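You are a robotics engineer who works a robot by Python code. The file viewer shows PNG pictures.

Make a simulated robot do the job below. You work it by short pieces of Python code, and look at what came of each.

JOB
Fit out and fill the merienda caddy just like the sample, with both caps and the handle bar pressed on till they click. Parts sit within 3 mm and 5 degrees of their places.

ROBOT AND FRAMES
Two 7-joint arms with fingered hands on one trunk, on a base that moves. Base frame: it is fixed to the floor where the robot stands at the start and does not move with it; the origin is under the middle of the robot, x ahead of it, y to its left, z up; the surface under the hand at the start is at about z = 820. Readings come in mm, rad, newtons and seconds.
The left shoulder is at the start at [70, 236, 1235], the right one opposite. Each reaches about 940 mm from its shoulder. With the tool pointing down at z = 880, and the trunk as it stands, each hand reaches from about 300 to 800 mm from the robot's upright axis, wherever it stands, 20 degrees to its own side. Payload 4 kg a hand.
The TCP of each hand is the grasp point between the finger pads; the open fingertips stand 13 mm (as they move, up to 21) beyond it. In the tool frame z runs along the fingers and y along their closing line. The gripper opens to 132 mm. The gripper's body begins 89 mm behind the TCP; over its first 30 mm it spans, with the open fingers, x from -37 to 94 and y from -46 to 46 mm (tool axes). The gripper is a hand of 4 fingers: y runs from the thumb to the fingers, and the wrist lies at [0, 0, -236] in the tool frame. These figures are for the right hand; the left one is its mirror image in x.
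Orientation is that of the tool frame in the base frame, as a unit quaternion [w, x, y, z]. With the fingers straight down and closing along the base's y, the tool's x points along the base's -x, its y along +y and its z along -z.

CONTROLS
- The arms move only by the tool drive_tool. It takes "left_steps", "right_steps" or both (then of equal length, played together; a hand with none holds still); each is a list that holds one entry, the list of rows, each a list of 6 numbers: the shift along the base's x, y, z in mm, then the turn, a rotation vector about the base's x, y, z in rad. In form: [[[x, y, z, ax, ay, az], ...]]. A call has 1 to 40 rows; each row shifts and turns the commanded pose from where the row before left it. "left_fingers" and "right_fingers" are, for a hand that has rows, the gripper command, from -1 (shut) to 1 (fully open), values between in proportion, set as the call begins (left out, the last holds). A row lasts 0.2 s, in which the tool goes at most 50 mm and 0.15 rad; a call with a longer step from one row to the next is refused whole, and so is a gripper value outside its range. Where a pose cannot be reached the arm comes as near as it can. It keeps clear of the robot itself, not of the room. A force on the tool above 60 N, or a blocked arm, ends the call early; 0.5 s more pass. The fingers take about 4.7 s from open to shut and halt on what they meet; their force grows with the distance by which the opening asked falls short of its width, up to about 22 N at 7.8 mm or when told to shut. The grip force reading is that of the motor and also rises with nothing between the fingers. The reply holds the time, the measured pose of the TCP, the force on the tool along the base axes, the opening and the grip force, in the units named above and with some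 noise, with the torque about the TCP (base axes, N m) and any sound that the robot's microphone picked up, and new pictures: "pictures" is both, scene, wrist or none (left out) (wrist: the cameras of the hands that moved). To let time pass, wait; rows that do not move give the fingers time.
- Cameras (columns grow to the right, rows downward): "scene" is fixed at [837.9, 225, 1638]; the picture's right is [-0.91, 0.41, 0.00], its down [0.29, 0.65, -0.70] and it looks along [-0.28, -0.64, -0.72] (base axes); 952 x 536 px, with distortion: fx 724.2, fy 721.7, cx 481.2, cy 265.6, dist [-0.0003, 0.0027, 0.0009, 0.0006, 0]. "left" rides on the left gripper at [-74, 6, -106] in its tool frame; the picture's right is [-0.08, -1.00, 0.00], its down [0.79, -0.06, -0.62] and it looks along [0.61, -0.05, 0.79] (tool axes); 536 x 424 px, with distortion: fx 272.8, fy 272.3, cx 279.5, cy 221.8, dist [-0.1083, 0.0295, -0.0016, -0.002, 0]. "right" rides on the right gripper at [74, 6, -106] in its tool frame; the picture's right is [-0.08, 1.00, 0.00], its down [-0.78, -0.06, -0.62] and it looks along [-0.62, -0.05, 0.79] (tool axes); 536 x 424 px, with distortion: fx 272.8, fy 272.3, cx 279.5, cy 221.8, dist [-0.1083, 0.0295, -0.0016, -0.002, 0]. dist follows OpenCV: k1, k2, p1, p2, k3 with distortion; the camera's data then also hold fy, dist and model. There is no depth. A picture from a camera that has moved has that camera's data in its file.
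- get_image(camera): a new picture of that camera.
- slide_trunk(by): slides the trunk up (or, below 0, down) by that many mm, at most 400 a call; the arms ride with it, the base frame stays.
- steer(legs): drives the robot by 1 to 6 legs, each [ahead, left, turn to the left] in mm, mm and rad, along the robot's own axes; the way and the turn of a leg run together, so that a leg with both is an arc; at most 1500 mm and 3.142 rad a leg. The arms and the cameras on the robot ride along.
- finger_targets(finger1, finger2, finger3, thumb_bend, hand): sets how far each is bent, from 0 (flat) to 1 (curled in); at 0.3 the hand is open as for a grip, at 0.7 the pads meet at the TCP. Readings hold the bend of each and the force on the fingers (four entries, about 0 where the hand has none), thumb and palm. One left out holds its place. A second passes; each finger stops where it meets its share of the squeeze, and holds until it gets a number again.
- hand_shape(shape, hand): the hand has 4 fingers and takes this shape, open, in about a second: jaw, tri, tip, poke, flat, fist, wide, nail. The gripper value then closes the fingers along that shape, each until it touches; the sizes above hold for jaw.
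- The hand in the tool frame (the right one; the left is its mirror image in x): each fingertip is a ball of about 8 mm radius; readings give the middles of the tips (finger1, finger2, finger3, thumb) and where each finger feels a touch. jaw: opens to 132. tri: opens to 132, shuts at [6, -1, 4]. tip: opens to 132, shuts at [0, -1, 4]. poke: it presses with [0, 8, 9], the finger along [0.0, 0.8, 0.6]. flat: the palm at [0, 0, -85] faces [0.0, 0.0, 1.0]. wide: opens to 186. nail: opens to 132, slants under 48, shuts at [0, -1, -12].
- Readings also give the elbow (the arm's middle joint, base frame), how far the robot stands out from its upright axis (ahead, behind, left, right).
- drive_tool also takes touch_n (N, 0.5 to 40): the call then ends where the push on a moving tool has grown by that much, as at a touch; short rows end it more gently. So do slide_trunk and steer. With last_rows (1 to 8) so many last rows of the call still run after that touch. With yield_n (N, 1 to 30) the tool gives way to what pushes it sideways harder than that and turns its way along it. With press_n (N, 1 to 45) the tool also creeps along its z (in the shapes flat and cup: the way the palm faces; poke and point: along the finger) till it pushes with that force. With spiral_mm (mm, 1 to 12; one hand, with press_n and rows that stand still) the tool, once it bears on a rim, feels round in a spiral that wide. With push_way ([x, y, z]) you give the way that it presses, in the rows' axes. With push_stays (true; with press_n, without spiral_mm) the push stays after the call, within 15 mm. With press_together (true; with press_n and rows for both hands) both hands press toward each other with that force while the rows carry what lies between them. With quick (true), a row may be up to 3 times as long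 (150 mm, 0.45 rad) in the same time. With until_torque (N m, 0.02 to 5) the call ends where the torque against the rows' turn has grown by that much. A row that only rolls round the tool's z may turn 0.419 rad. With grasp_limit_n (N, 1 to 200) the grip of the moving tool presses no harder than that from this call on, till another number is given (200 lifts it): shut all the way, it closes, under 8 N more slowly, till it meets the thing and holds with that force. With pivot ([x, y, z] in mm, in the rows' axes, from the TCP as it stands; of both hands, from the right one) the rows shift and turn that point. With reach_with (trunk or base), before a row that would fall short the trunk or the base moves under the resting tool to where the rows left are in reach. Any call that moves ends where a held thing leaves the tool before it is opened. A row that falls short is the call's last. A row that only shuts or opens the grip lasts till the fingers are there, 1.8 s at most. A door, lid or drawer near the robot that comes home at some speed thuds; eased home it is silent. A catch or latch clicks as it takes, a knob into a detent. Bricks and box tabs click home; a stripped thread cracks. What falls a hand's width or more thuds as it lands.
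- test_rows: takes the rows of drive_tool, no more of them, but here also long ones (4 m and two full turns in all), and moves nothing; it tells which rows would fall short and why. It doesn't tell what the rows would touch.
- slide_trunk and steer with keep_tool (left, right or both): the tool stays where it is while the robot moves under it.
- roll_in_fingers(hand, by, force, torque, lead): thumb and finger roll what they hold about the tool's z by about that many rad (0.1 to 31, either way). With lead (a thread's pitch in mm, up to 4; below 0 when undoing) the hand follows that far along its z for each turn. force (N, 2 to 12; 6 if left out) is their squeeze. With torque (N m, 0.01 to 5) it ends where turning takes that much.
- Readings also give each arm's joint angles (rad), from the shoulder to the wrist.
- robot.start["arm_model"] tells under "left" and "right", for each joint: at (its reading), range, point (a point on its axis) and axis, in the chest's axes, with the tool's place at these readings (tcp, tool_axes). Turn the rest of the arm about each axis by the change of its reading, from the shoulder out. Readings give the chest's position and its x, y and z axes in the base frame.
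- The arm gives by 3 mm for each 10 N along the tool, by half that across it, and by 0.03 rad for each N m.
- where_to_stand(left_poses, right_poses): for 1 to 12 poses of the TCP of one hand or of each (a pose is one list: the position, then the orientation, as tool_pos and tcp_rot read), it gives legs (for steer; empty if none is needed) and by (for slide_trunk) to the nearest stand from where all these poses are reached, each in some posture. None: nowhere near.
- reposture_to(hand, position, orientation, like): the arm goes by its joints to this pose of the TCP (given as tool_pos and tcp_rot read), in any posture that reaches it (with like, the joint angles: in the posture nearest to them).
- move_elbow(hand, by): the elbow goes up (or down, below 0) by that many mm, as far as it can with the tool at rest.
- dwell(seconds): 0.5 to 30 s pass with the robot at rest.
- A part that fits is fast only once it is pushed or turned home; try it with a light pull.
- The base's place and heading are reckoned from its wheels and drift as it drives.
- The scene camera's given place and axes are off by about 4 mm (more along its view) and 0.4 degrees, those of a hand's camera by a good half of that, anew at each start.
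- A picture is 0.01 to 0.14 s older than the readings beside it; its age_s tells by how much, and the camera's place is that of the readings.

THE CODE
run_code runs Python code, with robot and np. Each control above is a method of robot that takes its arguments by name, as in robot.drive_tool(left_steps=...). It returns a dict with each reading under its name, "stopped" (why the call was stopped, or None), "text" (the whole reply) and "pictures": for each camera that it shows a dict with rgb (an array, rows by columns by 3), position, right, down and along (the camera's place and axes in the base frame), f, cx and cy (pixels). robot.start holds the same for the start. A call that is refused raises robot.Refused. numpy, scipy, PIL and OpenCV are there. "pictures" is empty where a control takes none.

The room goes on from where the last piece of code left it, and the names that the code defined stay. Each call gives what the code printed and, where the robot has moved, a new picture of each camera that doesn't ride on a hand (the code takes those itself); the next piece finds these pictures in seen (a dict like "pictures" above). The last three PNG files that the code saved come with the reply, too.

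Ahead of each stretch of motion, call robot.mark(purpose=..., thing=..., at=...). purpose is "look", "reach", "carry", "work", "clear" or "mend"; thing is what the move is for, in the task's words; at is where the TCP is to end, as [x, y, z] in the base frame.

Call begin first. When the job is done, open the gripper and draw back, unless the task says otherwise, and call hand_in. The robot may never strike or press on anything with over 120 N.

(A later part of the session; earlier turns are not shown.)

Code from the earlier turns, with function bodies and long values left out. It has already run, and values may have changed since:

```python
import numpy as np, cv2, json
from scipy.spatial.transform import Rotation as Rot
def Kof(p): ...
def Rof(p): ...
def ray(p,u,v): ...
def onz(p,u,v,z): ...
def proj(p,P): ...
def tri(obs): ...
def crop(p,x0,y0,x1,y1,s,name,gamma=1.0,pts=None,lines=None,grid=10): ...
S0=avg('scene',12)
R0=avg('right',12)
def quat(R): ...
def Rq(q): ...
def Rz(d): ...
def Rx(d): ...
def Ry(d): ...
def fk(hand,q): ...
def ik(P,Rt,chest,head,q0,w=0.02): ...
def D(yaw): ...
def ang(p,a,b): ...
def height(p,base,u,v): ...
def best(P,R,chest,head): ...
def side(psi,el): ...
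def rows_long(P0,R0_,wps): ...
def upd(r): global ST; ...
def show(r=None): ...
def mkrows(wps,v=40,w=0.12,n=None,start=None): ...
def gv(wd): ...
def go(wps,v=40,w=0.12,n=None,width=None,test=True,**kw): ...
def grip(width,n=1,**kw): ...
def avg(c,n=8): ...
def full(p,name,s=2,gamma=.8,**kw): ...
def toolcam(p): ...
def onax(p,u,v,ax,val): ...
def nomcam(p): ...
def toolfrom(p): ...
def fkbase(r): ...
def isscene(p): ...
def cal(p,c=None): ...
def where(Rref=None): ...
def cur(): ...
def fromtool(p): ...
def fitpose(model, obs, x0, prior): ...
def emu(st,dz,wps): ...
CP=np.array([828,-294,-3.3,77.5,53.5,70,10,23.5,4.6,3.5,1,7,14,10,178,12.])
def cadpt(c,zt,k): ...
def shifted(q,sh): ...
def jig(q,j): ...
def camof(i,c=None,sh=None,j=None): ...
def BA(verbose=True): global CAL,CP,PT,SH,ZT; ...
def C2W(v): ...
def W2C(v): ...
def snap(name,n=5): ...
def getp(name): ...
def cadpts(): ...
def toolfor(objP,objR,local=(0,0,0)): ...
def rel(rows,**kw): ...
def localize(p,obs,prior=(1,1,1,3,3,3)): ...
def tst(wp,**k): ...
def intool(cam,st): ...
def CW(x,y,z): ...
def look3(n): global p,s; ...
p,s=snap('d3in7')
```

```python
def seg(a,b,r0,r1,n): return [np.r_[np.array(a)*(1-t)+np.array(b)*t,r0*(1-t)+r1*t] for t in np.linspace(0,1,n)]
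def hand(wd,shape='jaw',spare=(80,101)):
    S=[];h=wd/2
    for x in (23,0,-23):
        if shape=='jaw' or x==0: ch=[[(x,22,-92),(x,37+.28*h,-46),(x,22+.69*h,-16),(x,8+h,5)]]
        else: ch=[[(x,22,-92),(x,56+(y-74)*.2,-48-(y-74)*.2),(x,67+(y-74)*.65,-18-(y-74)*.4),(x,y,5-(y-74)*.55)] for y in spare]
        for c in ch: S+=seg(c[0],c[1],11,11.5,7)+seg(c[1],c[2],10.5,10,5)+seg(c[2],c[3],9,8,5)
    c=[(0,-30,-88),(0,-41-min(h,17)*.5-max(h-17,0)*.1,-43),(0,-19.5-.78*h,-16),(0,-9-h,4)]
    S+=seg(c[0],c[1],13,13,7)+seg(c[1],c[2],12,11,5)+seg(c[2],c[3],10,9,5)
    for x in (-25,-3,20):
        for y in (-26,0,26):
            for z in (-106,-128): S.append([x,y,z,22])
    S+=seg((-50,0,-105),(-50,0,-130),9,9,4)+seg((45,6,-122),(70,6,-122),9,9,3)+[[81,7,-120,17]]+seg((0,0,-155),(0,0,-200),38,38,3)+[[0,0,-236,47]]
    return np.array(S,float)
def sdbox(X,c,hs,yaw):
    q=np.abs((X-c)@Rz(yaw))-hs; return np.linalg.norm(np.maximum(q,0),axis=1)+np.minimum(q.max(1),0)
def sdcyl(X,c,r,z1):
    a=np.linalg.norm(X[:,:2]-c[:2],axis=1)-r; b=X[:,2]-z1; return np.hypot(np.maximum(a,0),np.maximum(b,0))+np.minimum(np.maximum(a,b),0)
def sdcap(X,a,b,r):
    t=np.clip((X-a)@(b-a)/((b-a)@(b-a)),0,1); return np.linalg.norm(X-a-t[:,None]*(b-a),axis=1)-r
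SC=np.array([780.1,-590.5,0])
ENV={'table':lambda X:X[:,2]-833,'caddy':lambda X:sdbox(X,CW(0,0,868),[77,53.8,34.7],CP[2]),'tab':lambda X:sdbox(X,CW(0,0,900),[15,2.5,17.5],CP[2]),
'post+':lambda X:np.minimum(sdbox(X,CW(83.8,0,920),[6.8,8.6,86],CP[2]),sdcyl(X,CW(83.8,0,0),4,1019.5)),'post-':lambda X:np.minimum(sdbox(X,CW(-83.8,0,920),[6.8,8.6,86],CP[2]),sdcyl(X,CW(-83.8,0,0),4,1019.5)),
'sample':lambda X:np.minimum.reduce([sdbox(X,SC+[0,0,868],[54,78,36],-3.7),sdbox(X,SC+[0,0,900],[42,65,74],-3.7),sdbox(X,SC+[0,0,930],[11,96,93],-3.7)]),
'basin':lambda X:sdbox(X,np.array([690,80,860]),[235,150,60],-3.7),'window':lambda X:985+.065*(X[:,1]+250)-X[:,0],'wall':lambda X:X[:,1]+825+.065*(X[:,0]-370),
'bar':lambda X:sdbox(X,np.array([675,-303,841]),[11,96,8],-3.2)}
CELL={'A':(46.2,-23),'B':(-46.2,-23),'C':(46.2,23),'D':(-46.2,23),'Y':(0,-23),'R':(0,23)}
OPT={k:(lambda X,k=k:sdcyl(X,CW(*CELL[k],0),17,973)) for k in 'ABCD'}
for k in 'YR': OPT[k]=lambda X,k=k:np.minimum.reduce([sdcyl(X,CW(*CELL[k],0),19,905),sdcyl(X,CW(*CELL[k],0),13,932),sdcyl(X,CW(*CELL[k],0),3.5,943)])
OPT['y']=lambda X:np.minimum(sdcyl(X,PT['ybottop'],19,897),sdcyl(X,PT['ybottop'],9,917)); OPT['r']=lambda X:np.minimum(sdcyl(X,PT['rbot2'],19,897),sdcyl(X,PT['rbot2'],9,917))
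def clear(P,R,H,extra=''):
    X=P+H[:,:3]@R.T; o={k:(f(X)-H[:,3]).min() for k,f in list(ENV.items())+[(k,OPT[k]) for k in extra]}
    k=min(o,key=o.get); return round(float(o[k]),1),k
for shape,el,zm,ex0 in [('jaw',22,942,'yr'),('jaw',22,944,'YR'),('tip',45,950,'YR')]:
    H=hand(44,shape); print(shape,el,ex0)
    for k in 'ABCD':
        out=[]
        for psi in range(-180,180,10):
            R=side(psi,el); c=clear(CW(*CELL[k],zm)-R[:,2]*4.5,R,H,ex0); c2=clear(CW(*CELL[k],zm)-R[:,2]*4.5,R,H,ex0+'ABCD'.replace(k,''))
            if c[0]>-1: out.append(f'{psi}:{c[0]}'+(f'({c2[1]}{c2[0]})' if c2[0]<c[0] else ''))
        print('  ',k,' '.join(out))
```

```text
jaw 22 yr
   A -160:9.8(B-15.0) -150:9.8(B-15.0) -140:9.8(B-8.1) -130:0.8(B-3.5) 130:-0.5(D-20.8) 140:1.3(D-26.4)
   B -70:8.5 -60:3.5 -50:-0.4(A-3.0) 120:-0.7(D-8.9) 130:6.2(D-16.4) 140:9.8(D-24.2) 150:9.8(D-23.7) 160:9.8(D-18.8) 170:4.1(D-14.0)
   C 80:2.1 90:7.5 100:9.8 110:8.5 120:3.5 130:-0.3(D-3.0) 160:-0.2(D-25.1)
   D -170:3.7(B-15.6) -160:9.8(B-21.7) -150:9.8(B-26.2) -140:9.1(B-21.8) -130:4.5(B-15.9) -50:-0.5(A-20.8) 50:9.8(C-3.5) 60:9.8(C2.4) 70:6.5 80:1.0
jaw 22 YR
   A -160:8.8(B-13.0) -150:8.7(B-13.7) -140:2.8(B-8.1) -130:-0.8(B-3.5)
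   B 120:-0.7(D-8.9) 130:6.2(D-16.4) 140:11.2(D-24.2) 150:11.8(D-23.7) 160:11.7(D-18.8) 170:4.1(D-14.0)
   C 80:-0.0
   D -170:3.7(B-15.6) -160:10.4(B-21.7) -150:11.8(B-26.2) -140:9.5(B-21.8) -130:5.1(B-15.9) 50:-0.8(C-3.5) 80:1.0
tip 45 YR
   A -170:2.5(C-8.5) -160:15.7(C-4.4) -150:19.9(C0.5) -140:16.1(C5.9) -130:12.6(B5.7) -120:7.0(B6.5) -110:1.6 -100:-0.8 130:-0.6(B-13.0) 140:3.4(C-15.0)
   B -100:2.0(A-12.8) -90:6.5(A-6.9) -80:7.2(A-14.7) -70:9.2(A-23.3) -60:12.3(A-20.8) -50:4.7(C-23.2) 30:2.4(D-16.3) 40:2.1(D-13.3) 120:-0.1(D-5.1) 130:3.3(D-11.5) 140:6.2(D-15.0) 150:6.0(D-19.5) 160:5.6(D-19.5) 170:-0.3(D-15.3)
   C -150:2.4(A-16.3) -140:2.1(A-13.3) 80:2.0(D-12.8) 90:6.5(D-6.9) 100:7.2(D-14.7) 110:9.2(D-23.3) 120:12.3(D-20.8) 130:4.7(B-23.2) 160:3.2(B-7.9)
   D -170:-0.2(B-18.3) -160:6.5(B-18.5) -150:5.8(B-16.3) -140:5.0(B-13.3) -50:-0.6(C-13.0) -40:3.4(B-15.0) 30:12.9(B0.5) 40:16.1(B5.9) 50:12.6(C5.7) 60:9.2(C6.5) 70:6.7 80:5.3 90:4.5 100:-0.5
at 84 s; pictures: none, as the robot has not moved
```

```python
import itertools
FL=np.diag([-1.,-1,1])
H=hand(44,'tip',spare=(78,90,101))
for flip in (1,0):
  for el,zm in ((45,952),):
    print('camera down' if flip else 'camera up',el,zm)
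    for order in ('BADC','BDAC','CADB','CDAB'):
        print(' ',order)
        for i,k in enumerate(order):
            out=[]
            for psi in range(-180,180,10):
                R=side(psi,el)@(FL if flip else np.eye(3)); c=clear(CW(*CELL[k],zm)-R[:,2]*4.5,R,H,'YR'+order[:i])
                if c[0]>2: out.append(f'{psi}:{c[0]:.0f}')
            print('    ',k,' '.join(out))
H=hand(36,'tip',spare=(78,90,101))
for k,ex in (('Y',''),('R','Y'),('R',''),('Y','R')):
    print(k,ex,[(y,clear(CW(*CELL[k],929),D(y),H,ex)[0]) for y in range(-180,180,15)])
```

```text
camera down 45 952
  BADC
     B -100:2 -90:6 -80:8 -70:10 -60:13 -50:16 -40:17 30:5 140:9 150:9 160:2
     A -170:5 140:4
     D 90:4
     C 110:6 120:7 130:8 140:3
  BDAC
     B -100:2 -90:6 -80:8 -70:10 -60:13 -50:16 -40:17 30:5 140:9 150:9 160:2
     D 50:9 60:12 70:9 80:8 90:4
     A 140:4
     C 110:6 120:7 130:8 140:3
  CADB
     C -150:5 110:6 120:13 130:16 140:20 150:22 160:12
     A -130:9 -120:12 -110:9 -100:8 -90:4
     D -170:4 -160:10 -150:9 -140:5 -40:4
     B -100:2 -90:6 -80:8 -70:9 -60:7 -50:8 -40:3
  CDAB
     C -150:5 110:6 120:13 130:16 140:20 150:22 160:12
     D -170:4 -160:10 -150:9 -140:5 -40:4
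     A -90:4
     B -100:2 -90:6 -80:8 -70:9 -60:7 -50:8 -40:3
camera up 45 952
  BADC
     B -90:7 -80:9 -70:11 -60:14 -50:4 30:3 40:2 130:3 140:8 150:8 160:6
     A -170:3 -160:16 -150:15 -140:10 -130:7 -120:7
     D 40:6 50:11 60:11 70:8 80:6 90:4
     C 
  BDAC
     B -90:7 -80:9 -70:11 -60:14 -50:4 30:3 40:2 130:3 140:8 150:8 160:6
     D 40:6 50:11 60:11 70:8 80:6 90:4
     A -170:3 -160:16 -150:15 -140:10 -130:7 -120:7
     C 
  CADB
     C -150:3 -140:2 90:7 100:9 110:11 120:14 130:4 160:3
     A -140:6 -130:11 -120:7
     D -160:7 -150:8 30:13 40:10 50:7 60:8 70:8 80:6 90:4
     B 
  CDAB
     C -150:3 -140:2 90:7 100:9 110:11 120:14 130:4 160:3
     D -160:7 -150:8 -140:4 30:13 40:10 50:7 60:8 70:8 80:6 90:4
     A -140:6 -130:11 -120:7
     B 
Y  [(-180, -1.4), (-165, -1.5), (-150, -1.5), (-135, 0.4), (-120, 5.4), (-105, -3.2), (-90, -14.2), (-75, 0.1), (-60, -14.8), (-45, -1.0), (-30, -1.5), (-15, -1.5), (0, -1.5), (15, -1.5), (30, -1.5), (45, -5.1), (60, -13.4), (75, -1.6), (90, -14.1), (105, 4.2), (120, 3.2), (135, -0.9), (150, -1.5), (165, -1.4)]
R Y [(-180, -4.7), (-165, -1.5), (-150, -1.5), (-135, -5.1), (-120, -13.4), (-105, -1.6), (-90, -14.1), (-75, 4.2), (-60, 3.2), (-45, -0.9), (-30, -1.5), (-15, -4.1), (0, -5.4), (15, -2.3), (30, -1.5), (45, 0.4), (60, 5.4), (75, -3.2), (90, -14.2), (105, 0.1), (120, -14.8), (135, -1.0), (150, -1.5), (165, -3.3)]
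R  [(-180, -1.5), (-165, -1.5), (-150, -1.5), (-135, -5.1), (-120, -13.4), (-105, -1.6), (-90, -14.1), (-75, 4.2), (-60, 3.2), (-45, -0.9), (-30, -1.5), (-15, -1.4), (0, -1.4), (15, -1.5), (30, -1.5), (45, 0.4), (60, 5.4), (75, -3.2), (90, -14.2), (105, 0.1), (120, -14.8), (135, -1.0), (150, -1.5), (165, -1.5)]
Y R [(-180, -5.4), (-165, -2.3), (-150, -1.5), (-135, 0.4), (-120, 5.4), (-105, -3.2), (-90, -14.2), (-75, 0.1), (-60, -14.8), (-45, -1.0), (-30, -1.5), (-15, -3.3), (0, -4.7), (15, -1.5), (30, -1.5), (45, -5.1), (60, -13.4), (75, -1.6), (90, -14.1), (105, 4.2), (120, 3.2), (135, -0.9), (150, -1.5), (165, -4.1)]
at 84 s; pictures: none, as the robot has not moved
```

```python
pa,sa=getp('d3over'); pb,_=getp('d3in7')
crop(pa,0,0,190,130,6,'a.png',0.8); crop(pb,50,85,130,155,10,'b.png',0.8); crop(sa,300,275,400,385,9,'c.png',0.7)
```

```text
at 84 s; pictures: a.png, b.png, c.png
```

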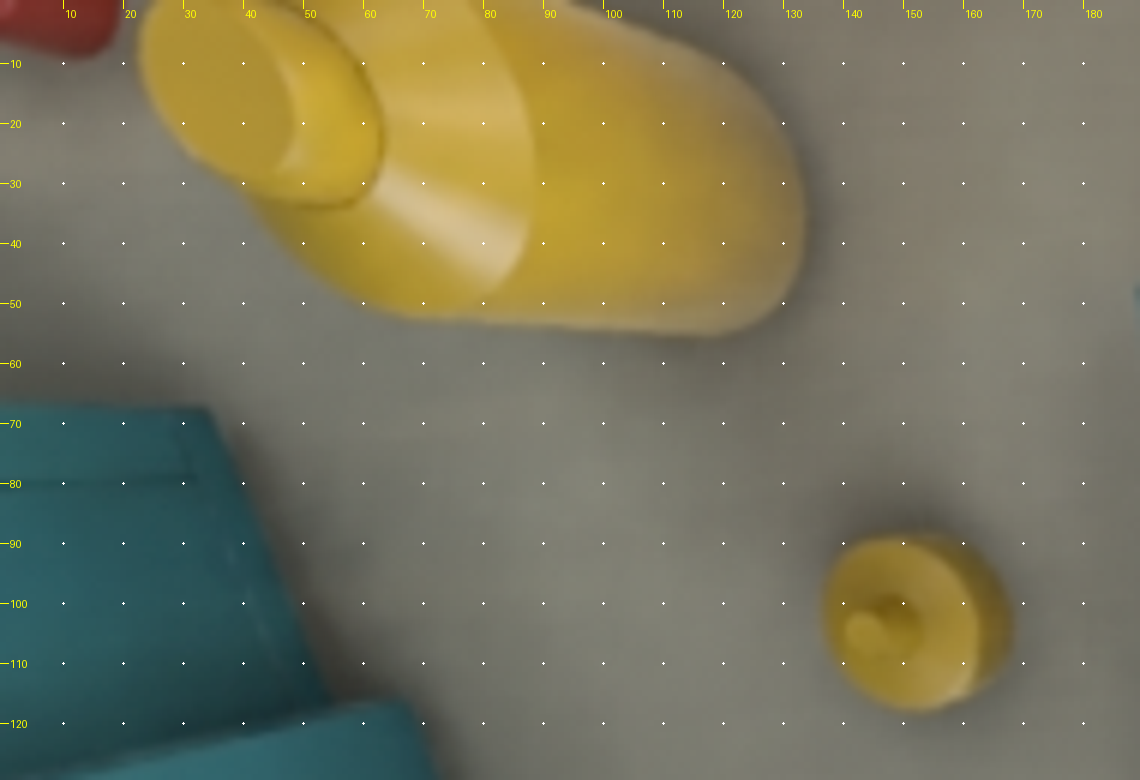

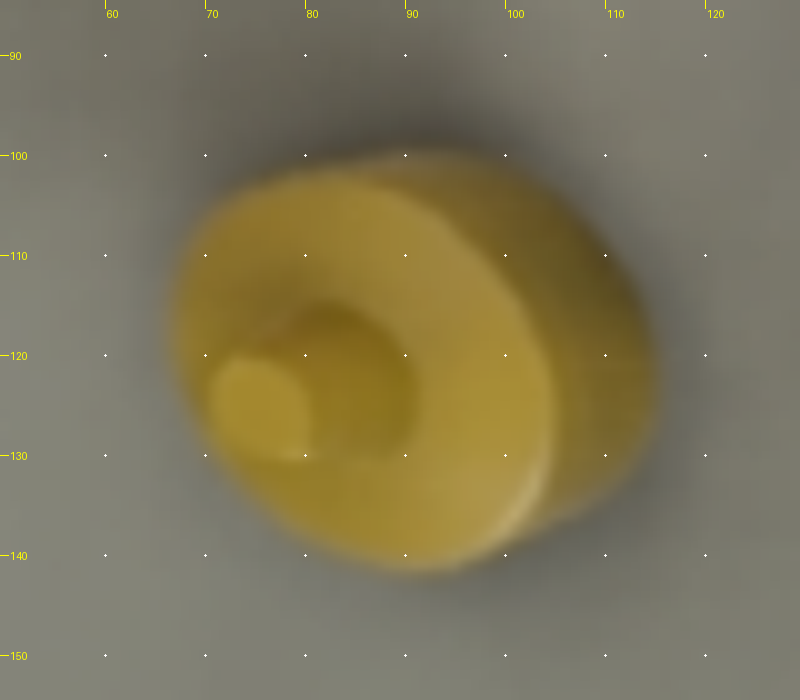

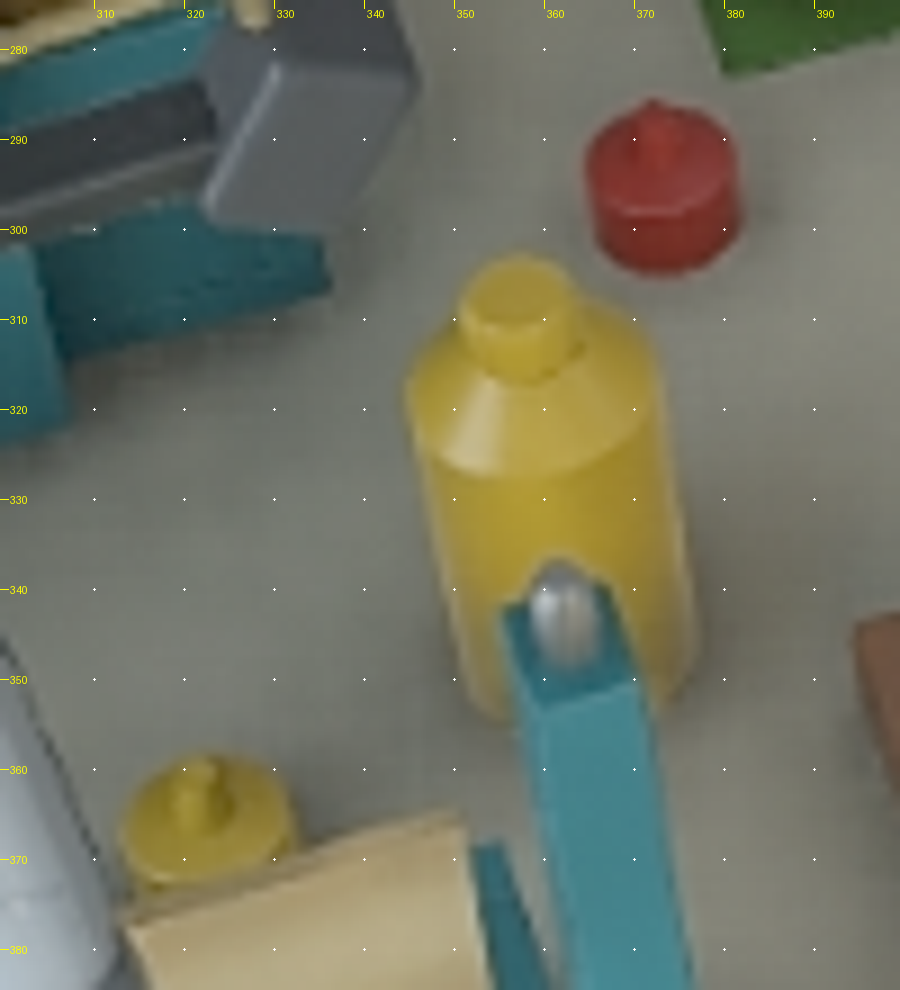

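```python
def circ(cam,uvs,z):
    X=np.array([onz(cam,u,v,z)[:2] for u,v in uvs]); A=np.c_[2*X,np.ones(len(X))]; c=np.linalg.lstsq(A,(X**2).sum(1),rcond=None)[0]
    r=np.sqrt(c[2]+c[0]**2+c[1]**2); return np.round(np.r_[c[:2],r,np.std(np.linalg.norm(X-c[:2],axis=1))],1)
print('ytip',tri([(pa,143.6,104.7),(pb,75.5,125.3),(sa,322,359.8),(getp('d2pre')[0],522.3,311.3)]))
top=[(66,117),(70,106),(80,101.7),(95,107.5),(104.8,125),(101,137),(92,141.8),(78,137.5)]; bot=[(93,99.2),(104,103.5),(112,112),(115.5,123),(113,131),(107,136.3)]
for z in (844,846,848): print('top',z,circ(pb,top,z),circ(pa,[(136.3,101),(141,91),(149,88.8),(158,94),(162.5,105),(160,114),(152,118.3),(142,114)],z),circ(sa,[(312.5,367),(316,360.5),(322,358.2),(329,360.5),(332,365),(328,370.5),(320,372.5)],z))
for z in (830,832,834): print('bot',z,circ(pb,bot,z),circ(pa,[(120,10.5),(129,20),(133.7,36),(130,49),(119,55.3)],z))
print('ybot',tri([(pa,35.5,12.5),(sa,356.7,307),(camof('R0'),319,275)]),circ(pa,[(55,4),(61,13),(63.3,23),(60,32),(53,34)],905),circ(pa,[(78,0),(85,12),(88.5,27),(86,42),(72,52.3),(55,47)],894))
print('rcap',circ(sa,[(364.3,293),(367,288),(373,286),(379,288),(381.3,292.5),(378,297),(371,298.3)],846))
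H=hand(36,'tip',spare=(78,90,101))
for k,ex,rng in (('Y','',range(-132,-105,3)),('R','Y',list(range(-81,-54,3))+list(range(48,72,3)))):
    print(k,[(y,)+clear(CW(*CELL[k],929),D(y),H,ex) for y in rng])
print([(y,)+clear(np.array([779,-406,846.5]),D(y),H,'yr') for y in range(-140,-100,5)])
print([(y,)+clear(np.array([674.5,-509,846.5]),D(y),H,'r') for y in range(-70,70,10)])
```

```text
ytip (array([ 779.3, -406.2,  857.8]), [array([0.1, 0.9]), array([ 0.1, -1.8]), array([-0.3, -0. ]), array([-0. ,  0.2])])
top 844 [ 780.5 -408.5   12.7    0.1] [ 779.2 -407.2   12.7    0.3] [ 780.6 -407.9   12.5    0.5]
top 846 [ 780.4 -407.2   12.6    0.1] [ 779.1 -406.2   12.6    0.3] [ 780.7 -406.3   12.4    0.5]
top 848 [ 780.3 -406.    12.5    0.1] [ 779.1 -405.3   12.5    0.3] [ 780.8 -404.7   12.4    0.5]
bot 830 [ 780.5 -408.4   13.1    0.1] [ 715.8 -426.4   18.7    0. ]
bot 832 [ 780.4 -407.3   12.9    0.1] [ 716.2 -425.4   18.5    0. ]
bot 834 [ 780.4 -406.1   12.8    0.1] [ 716.6 -424.3   18.4    0. ]
ybot (array([ 716.7, -424.2,  917.3]), [array([0.3, 2.2]), array([ 0.6, -0.2]), array([ 0.2, -0.1])]) [ 715.3 -426.1    9.4    0.1] [ 715.6 -426.2   18.8    0.2]
rcap [ 675.8 -506.5   12.5    0.3]
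Y [(-132, 1.2, 'tab'), (-129, 2.2, 'tab'), (-126, 3.2, 'tab'), (-123, 4.3, 'tab'), (-120, 5.4, 'tab'), (-117, 6.5, 'tab'), (-114, 7.3, 'post+'), (-111, 4.2, 'post+'), (-108, 0.8, 'post+')]
R [(-81, -3.1, 'post+'), (-78, 0.9, 'post+'), (-75, 4.2, 'post+'), (-72, 7.3, 'post+'), (-69, 6.5, 'tab'), (-66, 5.3, 'tab'), (-63, 4.2, 'tab'), (-60, 3.2, 'tab'), (-57, 2.1, 'tab'), (48, 1.2, 'tab'), (51, 2.2, 'tab'), (54, 3.2, 'tab'), (57, 4.3, 'tab'), (60, 5.4, 'tab'), (63, 6.5, 'tab'), (66, 7.3, 'post-'), (69, 4.2, 'post-')]
[(-140, 0.5, 'table'), (-135, 0.5, 'table'), (-130, 0.5, 'table'), (-125, 0.5, 'table'), (-120, 0.5, 'table'), (-115, 0.5, 'table'), (-110, 0.5, 'table'), (-105, 0.5, 'table')]
[(-70, -13.2, 'sample'), (-60, -5.6, 'sample'), (-50, 0.5, 'table'), (-40, 0.5, 'table'), (-30, 0.5, 'table'), (-20, 0.5, 'table'), (-10, 0.5, 'table'), (0, 0.5, 'table'), (10, 0.5, 'table'), (20, 0.5, 'table'), (30, 0.5, 'table'), (40, 0.5, 'table'), (50, 0.5, 'table'), (60, -0.8, 'sample')]
at 84 s; pictures: none, as the robot has not moved
```

```python
def pathclear(wp,H,extra='',skip=(),**k):
    P,R=k.get('start') or cur(); out=[]
    for r in mkrows(wp,**k):
        cs=[]
        for j in range(3):
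            P=P+np.array(r[:3])/3; R=Rot.from_rotvec(np.array(r[3:])/3).as_matrix()@R
            X=P+H[:,:3]@R.T; o={n:(f(X)-H[:,3]).min() for n,f in list(ENV.items())+[(n,OPT[n]) for n in extra] if n not in skip}; n=min(o,key=o.get); cs.append((round(o[n]),n))
        out.append('%d%s'%min(cs))
    return ' '.join(out)
R=cur()[1]; YY=-119
wp=[([826,-292,948],R),([815,-350,952],D(-12)@Ry(4)),([797,-396,942],D(-60)),([782,-405,915],D(-110)),([779.7,-406.3,872],D(YY))]
print(tst(wp,v=30),pathclear(wp,hand(38,'tip',(78,90,101)),'yr'))
robot.mark(purpose='clear',thing='long divider',at=[826,-292,948])
grip(14)
robot.mark(purpose='reach',thing='yellow cap',at=[780,-406,846])
go(wp,v=30,width=38)
p,s=snap('ycpre'); full(p,'a.png',pts=[[779.7,-406.3,857.5]]+cadpts()); crop(p,215,125,345,240,8,'b.png',0.8,pts=[[779.7,-406.3,857.5],[779.7,-406.3,846.5]]); crop(s,220,340,390,490,6,'c.png',0.6,pts=cadpts())
```

```text
(21, 'every row is in reach') -2caddy 8post+ 21tab 24tab 25tab 22post+ 16post+ 15post+ 22post+ 30caddy 28caddy 27caddy 26caddy 26caddy 28caddy 30y 28y 24y 20y 16y 16y
t 85.5 stop: None | P [828.9, -293.0, 912.1] q [-0.079, 0.03, 0.996, 0.039] F [0.3, 0.2, -0.2] T [-0.02, 0.01, 0.03] w 15.0 g 0.1
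   tips [[23.2, 98.7, -8.6], [0.2, 15.4, 5.0], [-23.7, 95.6, -7.2], [-0.1, -16.6, 2.9]] ff [0.0, 0.0, 0.0, 0.0, 0.1, 0.1] q [-0.986, 2.058, -0.133, 1.096, -0.55, 0.86, 0.927] chest [81.2, -1.8, 1315.3]
   extra {'right_mean force': [-0.52, -0.09, 0.46], "right joints allow a turn about the tool's z of": [2.269, -4.712]}
t 90.2 stop: None | P [780.0, -405.7, 872.4] q [-0.001, 0.861, 0.508, -0.005] F [-1.0, 0.3, 0.5] T [-0.01, 0.0, 0.0] w 38.5 g 0.0
   tips [[22.6, 101.5, -11.8], [0.3, 27.1, 5.5], [-23.5, 101.6, -12.5], [0.0, -29.3, 2.4]] ff [0.0, 0.1, 0.0, 0.0, 0.0, 0.0] q [0.155, 1.66, -0.834, 1.157, -0.97, 0.337, 2.433] chest [80.2, -2.4, 1315.2]
   extra {"right joints allow a turn about the tool's z of": [0.524, -6.283]}
at 90 s; pictures: scene, a.png, b.png, c.png
```

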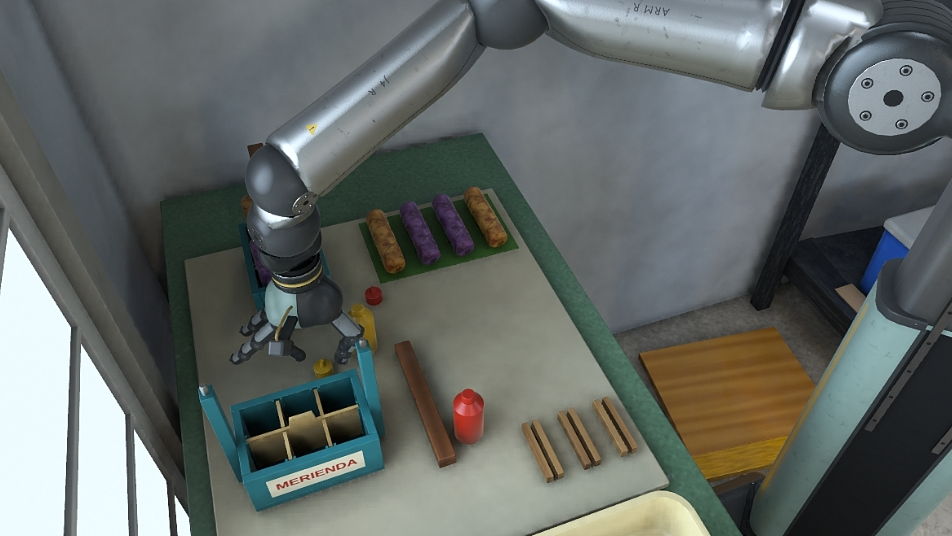

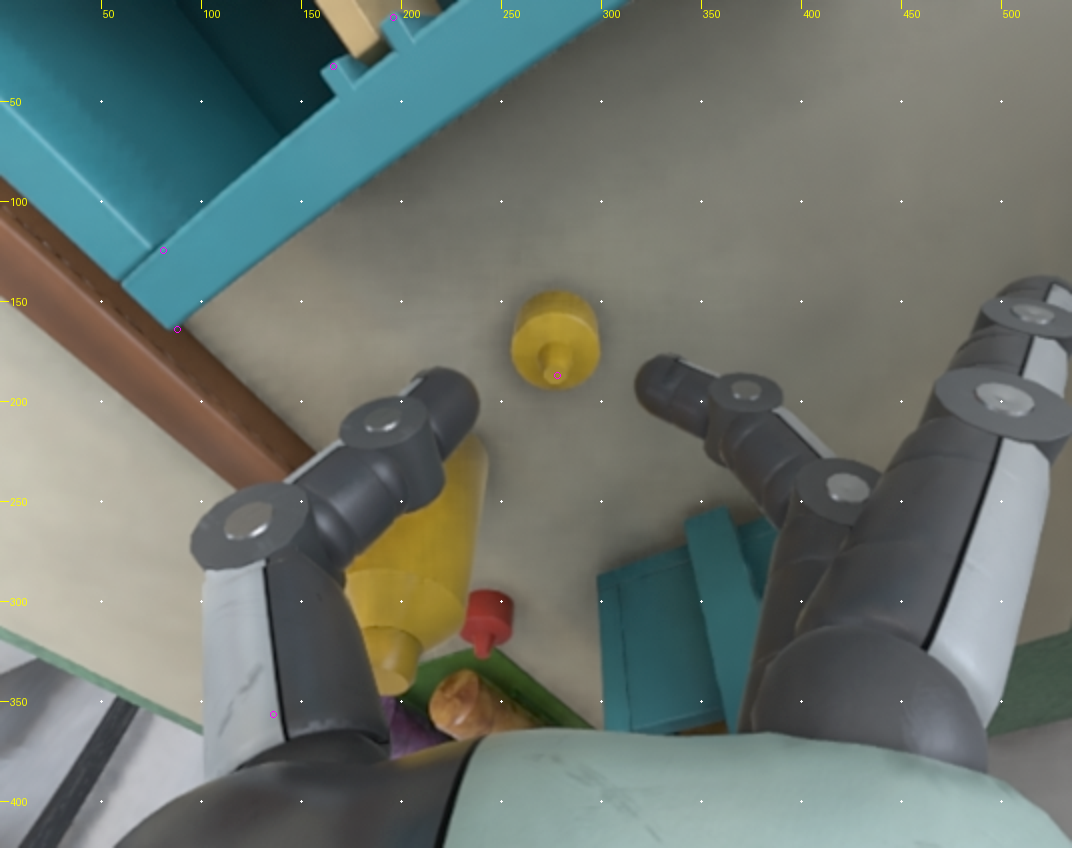

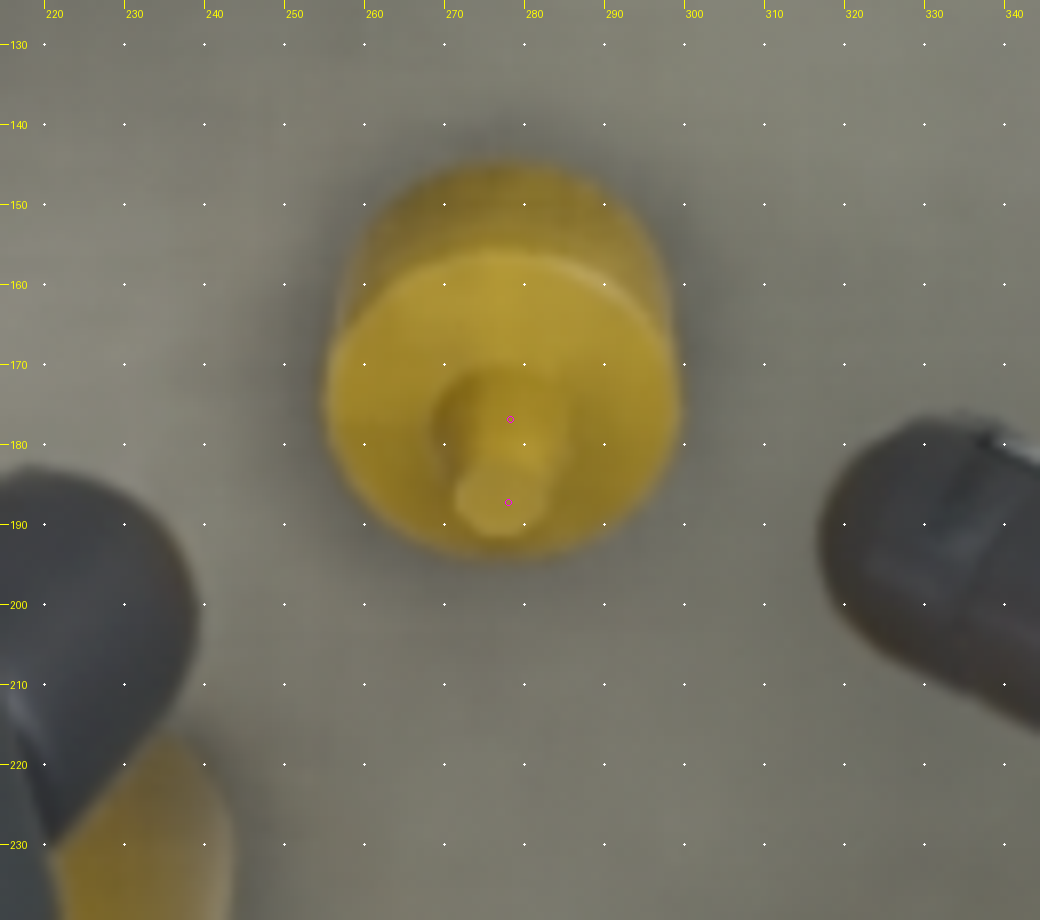

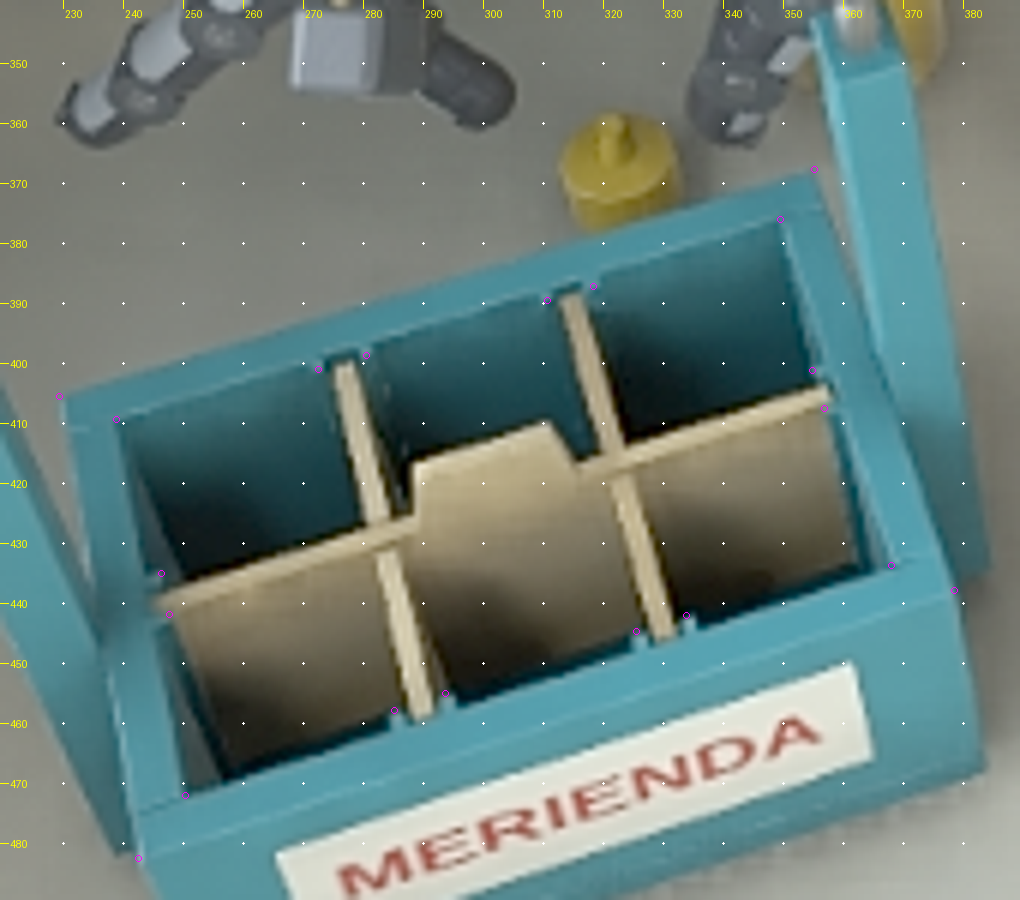

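```python
c=onz(p,277.2,186.7,857.5); print(c,circ(p,[(255,174),(259,164),(277,155.3),(292,160.5),(299.7,176),(292,190),(278,194.8),(263,190)],846.5))
P,R=cur(); d=c-P; dR=Rot.from_matrix(D(YY)@R.T).as_rotvec()*.5
rel([[d[0],d[1],-5]+list(dR),[0,0,-5],[0,0,-5],[0,0,-4],[0,0,-3],[0,0,-2],[0,0,-1.5],[0,0,-1]],touch_n=2.5,width=33)
p,s=snap('ycat'); crop(p,200,140,360,250,6,'b.png',0.8,pts=[p['P']+p['R']@[0,0,-11],p['P']])
```

```text
[ 779.5 -405.7  857.5] [ 779.6 -405.5   12.5    0.1]
t 92.6 stop: stopped in row 8 (right hand): the force on the tool changed by as much as was asked; the commanded pose now lies on the row's line, as far along as the tool got | P [777.8, -407.2, 846.1] q [0.002, 0.86, 0.51, -0.002] F [0.4, 0.1, 1.9] T [0.04, 0.04, -0.04] w 34.2 g 0.1
   tips [[23.2, 101.2, -10.1], [0.1, 25.1, 5.3], [-23.5, 101.6, -12.5], [-0.6, -26.2, 2.9]] ff [0.0, 0.1, 0.0, 0.0, 1.4, 0.1] q [0.145, 1.607, -0.84, 1.126, -0.941, 0.307, 2.424] chest [80.1, -2.3, 1315.2]
   extra {'right_touch': [None, None, None, [2.8, -28.8, 13.6]], "right joints allow a turn about the tool's z of": [0.524, -6.283], 'stopped in row 8 (right hand)': "the force on the tool changed by as much as was asked; the commanded pose now lies on the row's line, as far along as the tool got"}
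at 93 s; pictures: scene, b.png
```

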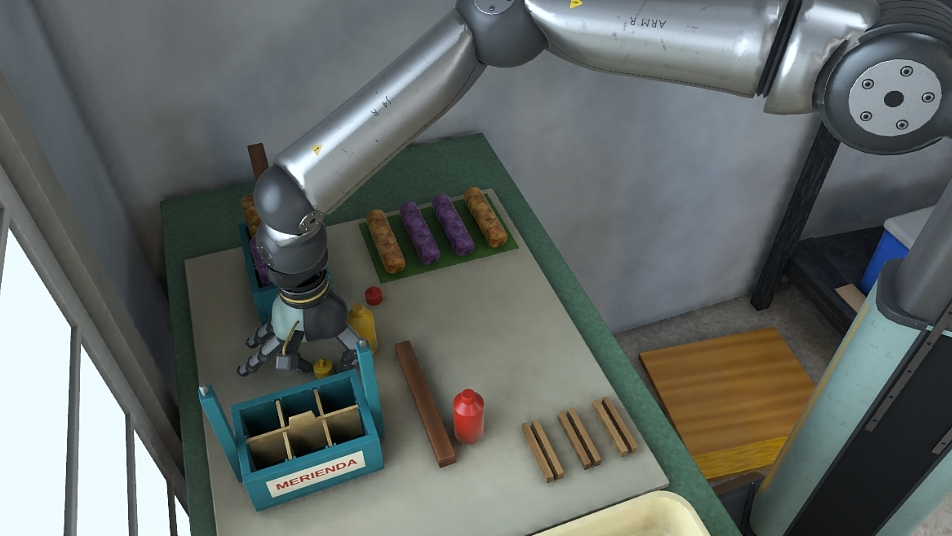

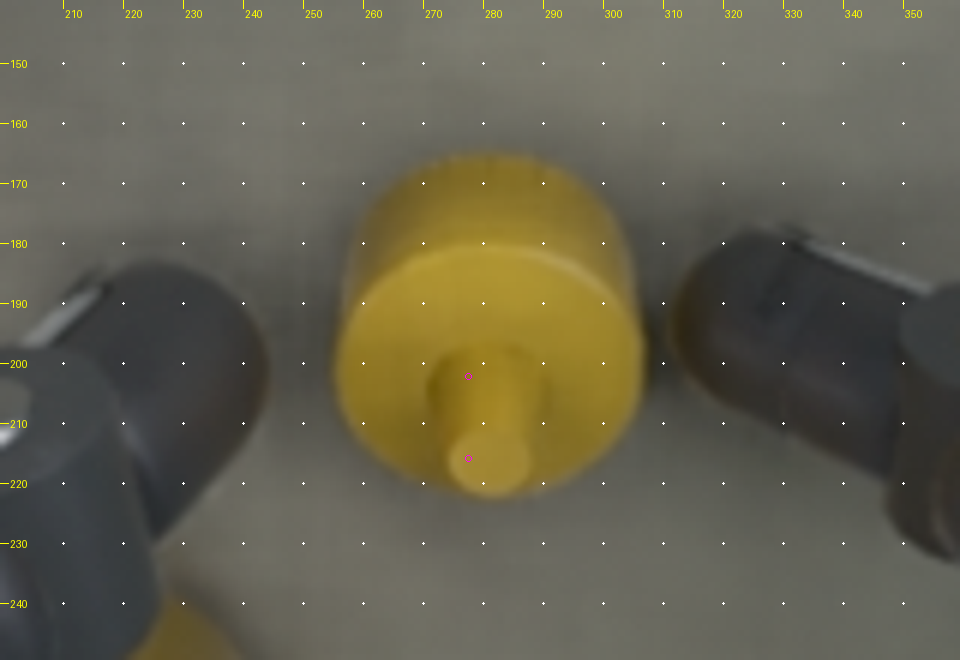

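```python
rel([[0.9,-0.4,0.3],[0,0,0],[0,0,0],[0,0,0],[0,0,0]],width=0,grasp_limit_n=20)
p,s=snap('ycgrip'); crop(p,200,140,360,250,5,'a.png',0.8,pts=[p['P']+p['R']@[0,0,-11],p['P']])
P,R=cur(); YB=np.array([717.3,-424.3,917])
wp=[(P+[0,0,45],D(YY)),([768,-410,935],D(YY)),([740,-418,950],D(YY)),(YB+[0,0,24],D(YY))]
print(tst(wp,v=25),pathclear(wp,np.vstack([hand(24,'tip',(78,90,101)),[0,0,7,15]]),'yr'))
robot.mark(purpose='carry',thing='yellow cap',at=[717,-424,920])
go(wp,v=25)
p,s=snap('ycover'); crop(p,180,100,380,270,5,'b.png',0.8,pts=[p['P']+p['R']@[0,0,-11],p['P'],YB]); crop(s,310,260,400,360,9,'c.png',0.7,pts=[YB])
```

```text
t 94.0 stop: None | P [781.7, -405.0, 846.5] q [0.002, 0.86, 0.51, -0.002] F [-0.7, -0.2, -0.5] T [-0.01, 0.04, -0.02] w 21.7 g 9.2
   tips [[22.2, 93.3, -3.3], [-0.3, 17.3, 3.8], [-22.8, 94.9, -6.1], [0.0, -19.0, 3.0]] ff [0.1, 12.5, 0.0, 0.1, 12.6, 0.0] q [0.152, 1.597, -0.827, 1.11, -0.958, 0.298, 2.409] chest [80.2, -2.4, 1315.2]
   extra {'right_mean force': [-0.23, 0.09, 0.61], 'right_touch': [None, [-1.4, 11.6, 3.0], None, [-0.6, -12.1, 4.4]], "right joints allow a turn about the tool's z of": [0.524, -5.411]}
(8, 'every row is in reach') -6table 8table 21y 12sample -2sample -6sample
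t 96.1 stop: None | P [715.3, -424.0, 940.3] q [-0.002, 0.863, 0.506, 0.002] F [0.9, 0.0, -0.2] T [0.01, -0.01, 0.01] w 22.1 g 9.0
   tips [[23.2, 85.9, 1.4], [-0.6, 18.0, 4.1], [-23.5, 86.9, 0.4], [0.0, -19.0, 3.0]] ff [0.1, 7.7, 0.1, 0.1, 7.7, 0.0] q [0.361, 1.993, -1.22, 1.557, -0.738, 0.405, 2.628] chest [80.1, -2.6, 1315.2]
   extra {'right_touch': [None, [-1.1, 11.9, 2.9], None, [-0.3, -11.8, 4.0]], "right joints allow a turn about the tool's z of": [0.524, -6.283]}
at 96 s; pictures: scene, a.png, b.png, c.png
```

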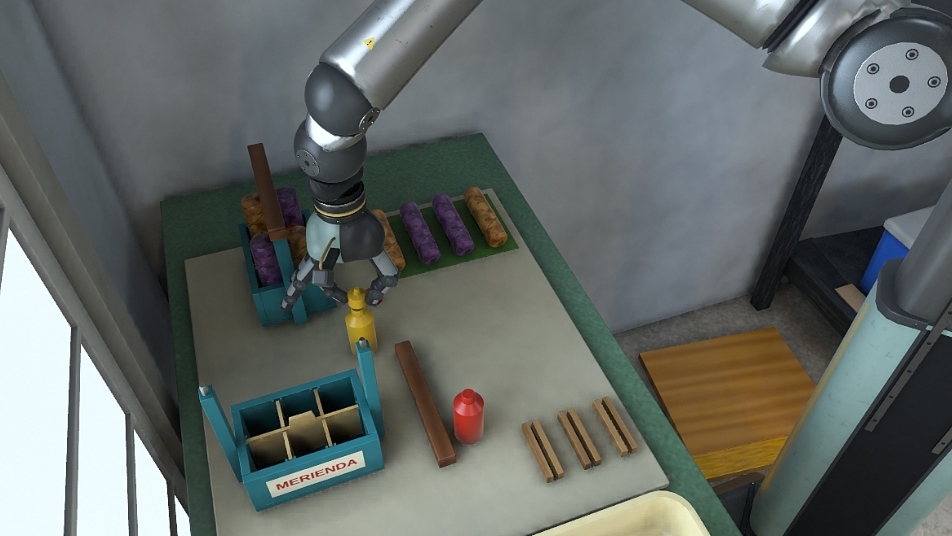

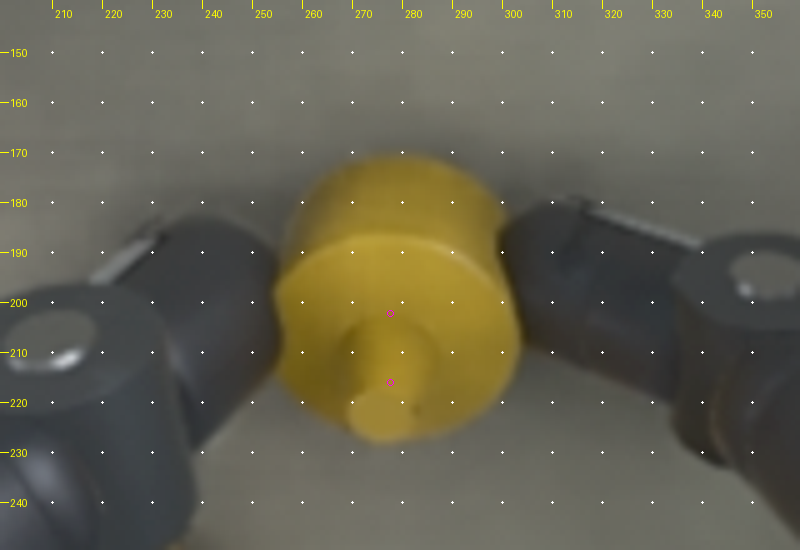

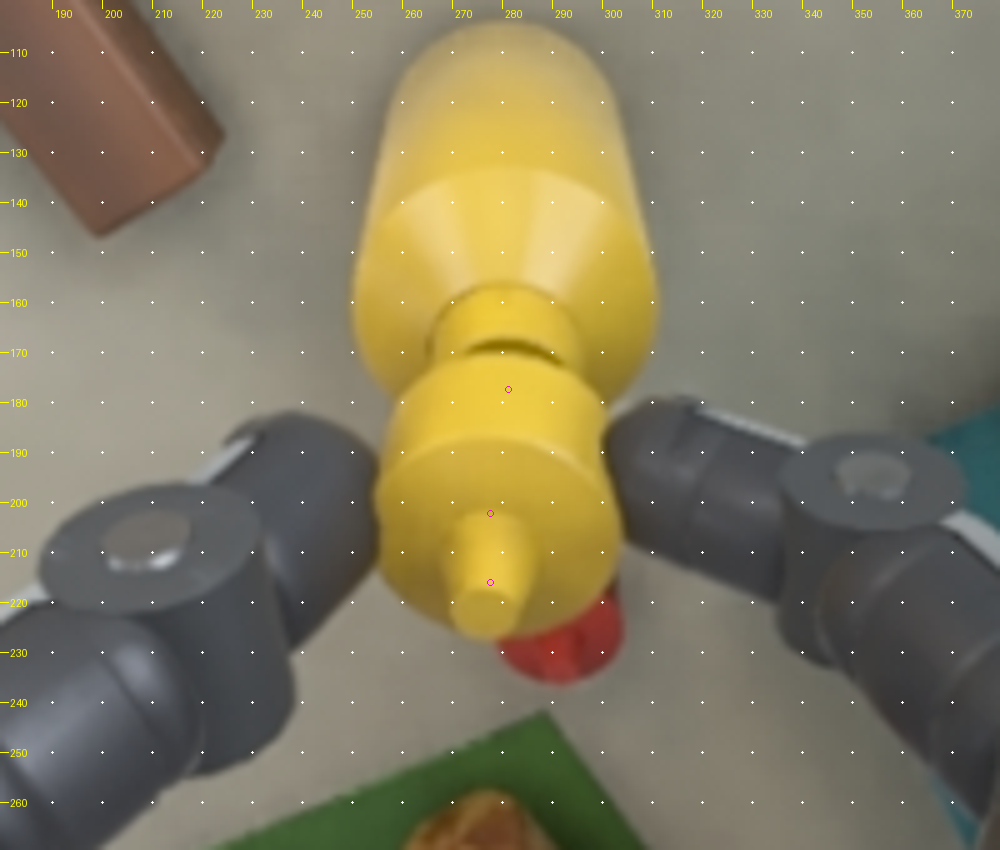

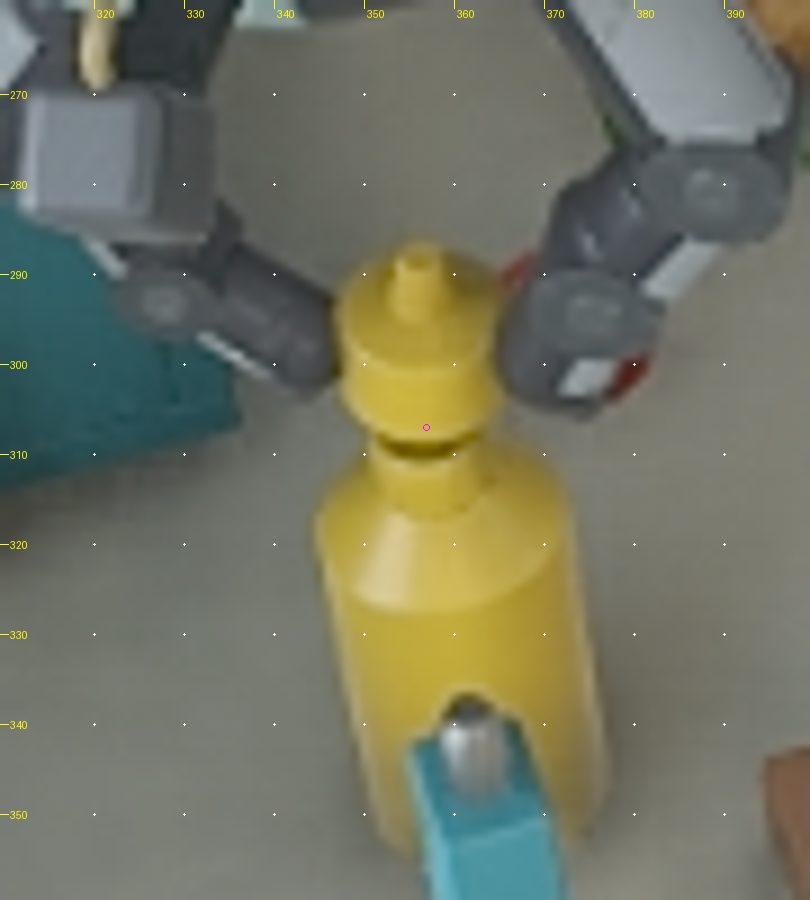

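```python
def shiftof(a,b,x0,y0,x1,y1):
    A=cv2.cvtColor(a['rgb'][y0:y1,x0:x1],cv2.COLOR_RGB2GRAY).astype(np.float32);B=cv2.cvtColor(b['rgb'][y0:y1,x0:x1],cv2.COLOR_RGB2GRAY).astype(np.float32)
    cc,W_=cv2.findTransformECC(A,B,np.eye(2,3,dtype=np.float32),cv2.MOTION_TRANSLATION,(3,100,1e-5),None,1); return round(cc,3),W_[:,2].round(2).tolist()
print('sample',shiftof(S0,s,245,285,275,332),'caddy',shiftof(S0,s,235,440,392,518))
tc=cal(nomcam(R0))
def circt(uvs,z):
    X=np.array([onax(tc,u,v,2,z)[:2] for u,v in uvs]); A=np.c_[2*X,np.ones(len(X))]; c=np.linalg.lstsq(A,(X**2).sum(1),rcond=None)[0]
    return np.round(np.r_[c[:2],np.sqrt(c[2]+c[0]**2+c[1]**2)],1)
print('tip',onax(tc,276.7,222.3,2,-11),'top',circt([(254.5,202),(262,191.5),(278,187),(293,190.5),(301,198),(304,208),(298,221),(287,226.5),(260,219)],0),'botfront',onax(tc,279.5,170.3,2,13))
print('neck base',circ(p,[(265,170),(268.5,161),(280,156),(291.5,160.5),(295.7,170)],905),'shoulder',circ(p,[(250,160),(256,143),(268,135),(281,132.5),(294,135.5),(306,145),(311.5,161),(307,174),(254,174)],894),'base',circ(p,[(259,116),(268,106.5),(281,103),(294,107),(302,117)],833.5))
print(p['P'],p['P']+p['R']@[-3,0,13])
```

```text
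sample (0.977, [0.029999999329447746, 0.10000000149011612]) caddy (0.952, [0.07000000029802322, 0.11999999731779099])
tip [ -3.6  -0.7 -11. ] top [-3.6  0.4 12.3] botfront [10.4  1.7 13. ]
neck base [ 715.9 -425.6    9.     0. ] shoulder [ 716.1 -425.7   19.     0.1] base [ 717.  -424.4   18.9    0.1]
[ 715.3 -424.   940.3] [ 713.9 -426.5  927.3]
at 96 s; pictures: none, as the robot has not moved
```

```python
def upright(yaw,axis):
    a=np.array(axis,float);a/=np.linalg.norm(a); v=np.cross(a,[0,0,1]); return D(yaw)@Rot.from_rotvec(v/np.linalg.norm(v)*np.arcsin(np.linalg.norm(v))).as_matrix()
YB=np.array([716.5,-425.2,917])
Rt=upright(-107,[0.02,0.085,1]); Pt=YB+[0,0,3]-Rt@[-2.9,1.5,13]; print(Pt,clear(Pt-[0,0,16],Rt,hand(24,'tip',(78,90,101))))
go([(Pt,Rt)],v=6,w=.08); where(Rt)
p,s=snap('ycnear'); crop(p,220,100,340,240,7,'b.png',0.9,pts=[p['P']+p['R']@[-2.9,1.5,13],YB]); crop(s,325,275,390,345,12,'c.png',0.8,pts=[YB])
```

```text
[ 717.  -422.1  933. ] (15.7, 'sample')
t 97.6 stop: None | P [716.4, -422.3, 933.8] q [-0.026, 0.804, 0.594, -0.032] F [-0.4, -0.5, 0.4] T [0.01, -0.02, -0.03] w 22.1 g 9.1
   tips [[23.2, 85.9, 1.4], [-0.6, 18.0, 4.1], [-23.5, 86.9, 0.4], [0.0, -19.0, 3.0]] ff [0.2, 7.5, 0.1, 0.1, 7.7, 0.0] q [0.23, 1.934, -1.087, 1.456, -0.834, 0.48, 2.377] chest [79.9, -2.5, 1315.2]
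   extra {'right_touch': [None, [-1.5, 12.6, 2.8], None, [-0.7, -11.8, 3.6]], "right joints allow a turn about the tool's z of": [0.698, -6.283]}
world TCP [ 716.4 -422.3  933.8] [-0.12, -0.26, -0.08]
at 98 s; pictures: scene, b.png, c.png
```

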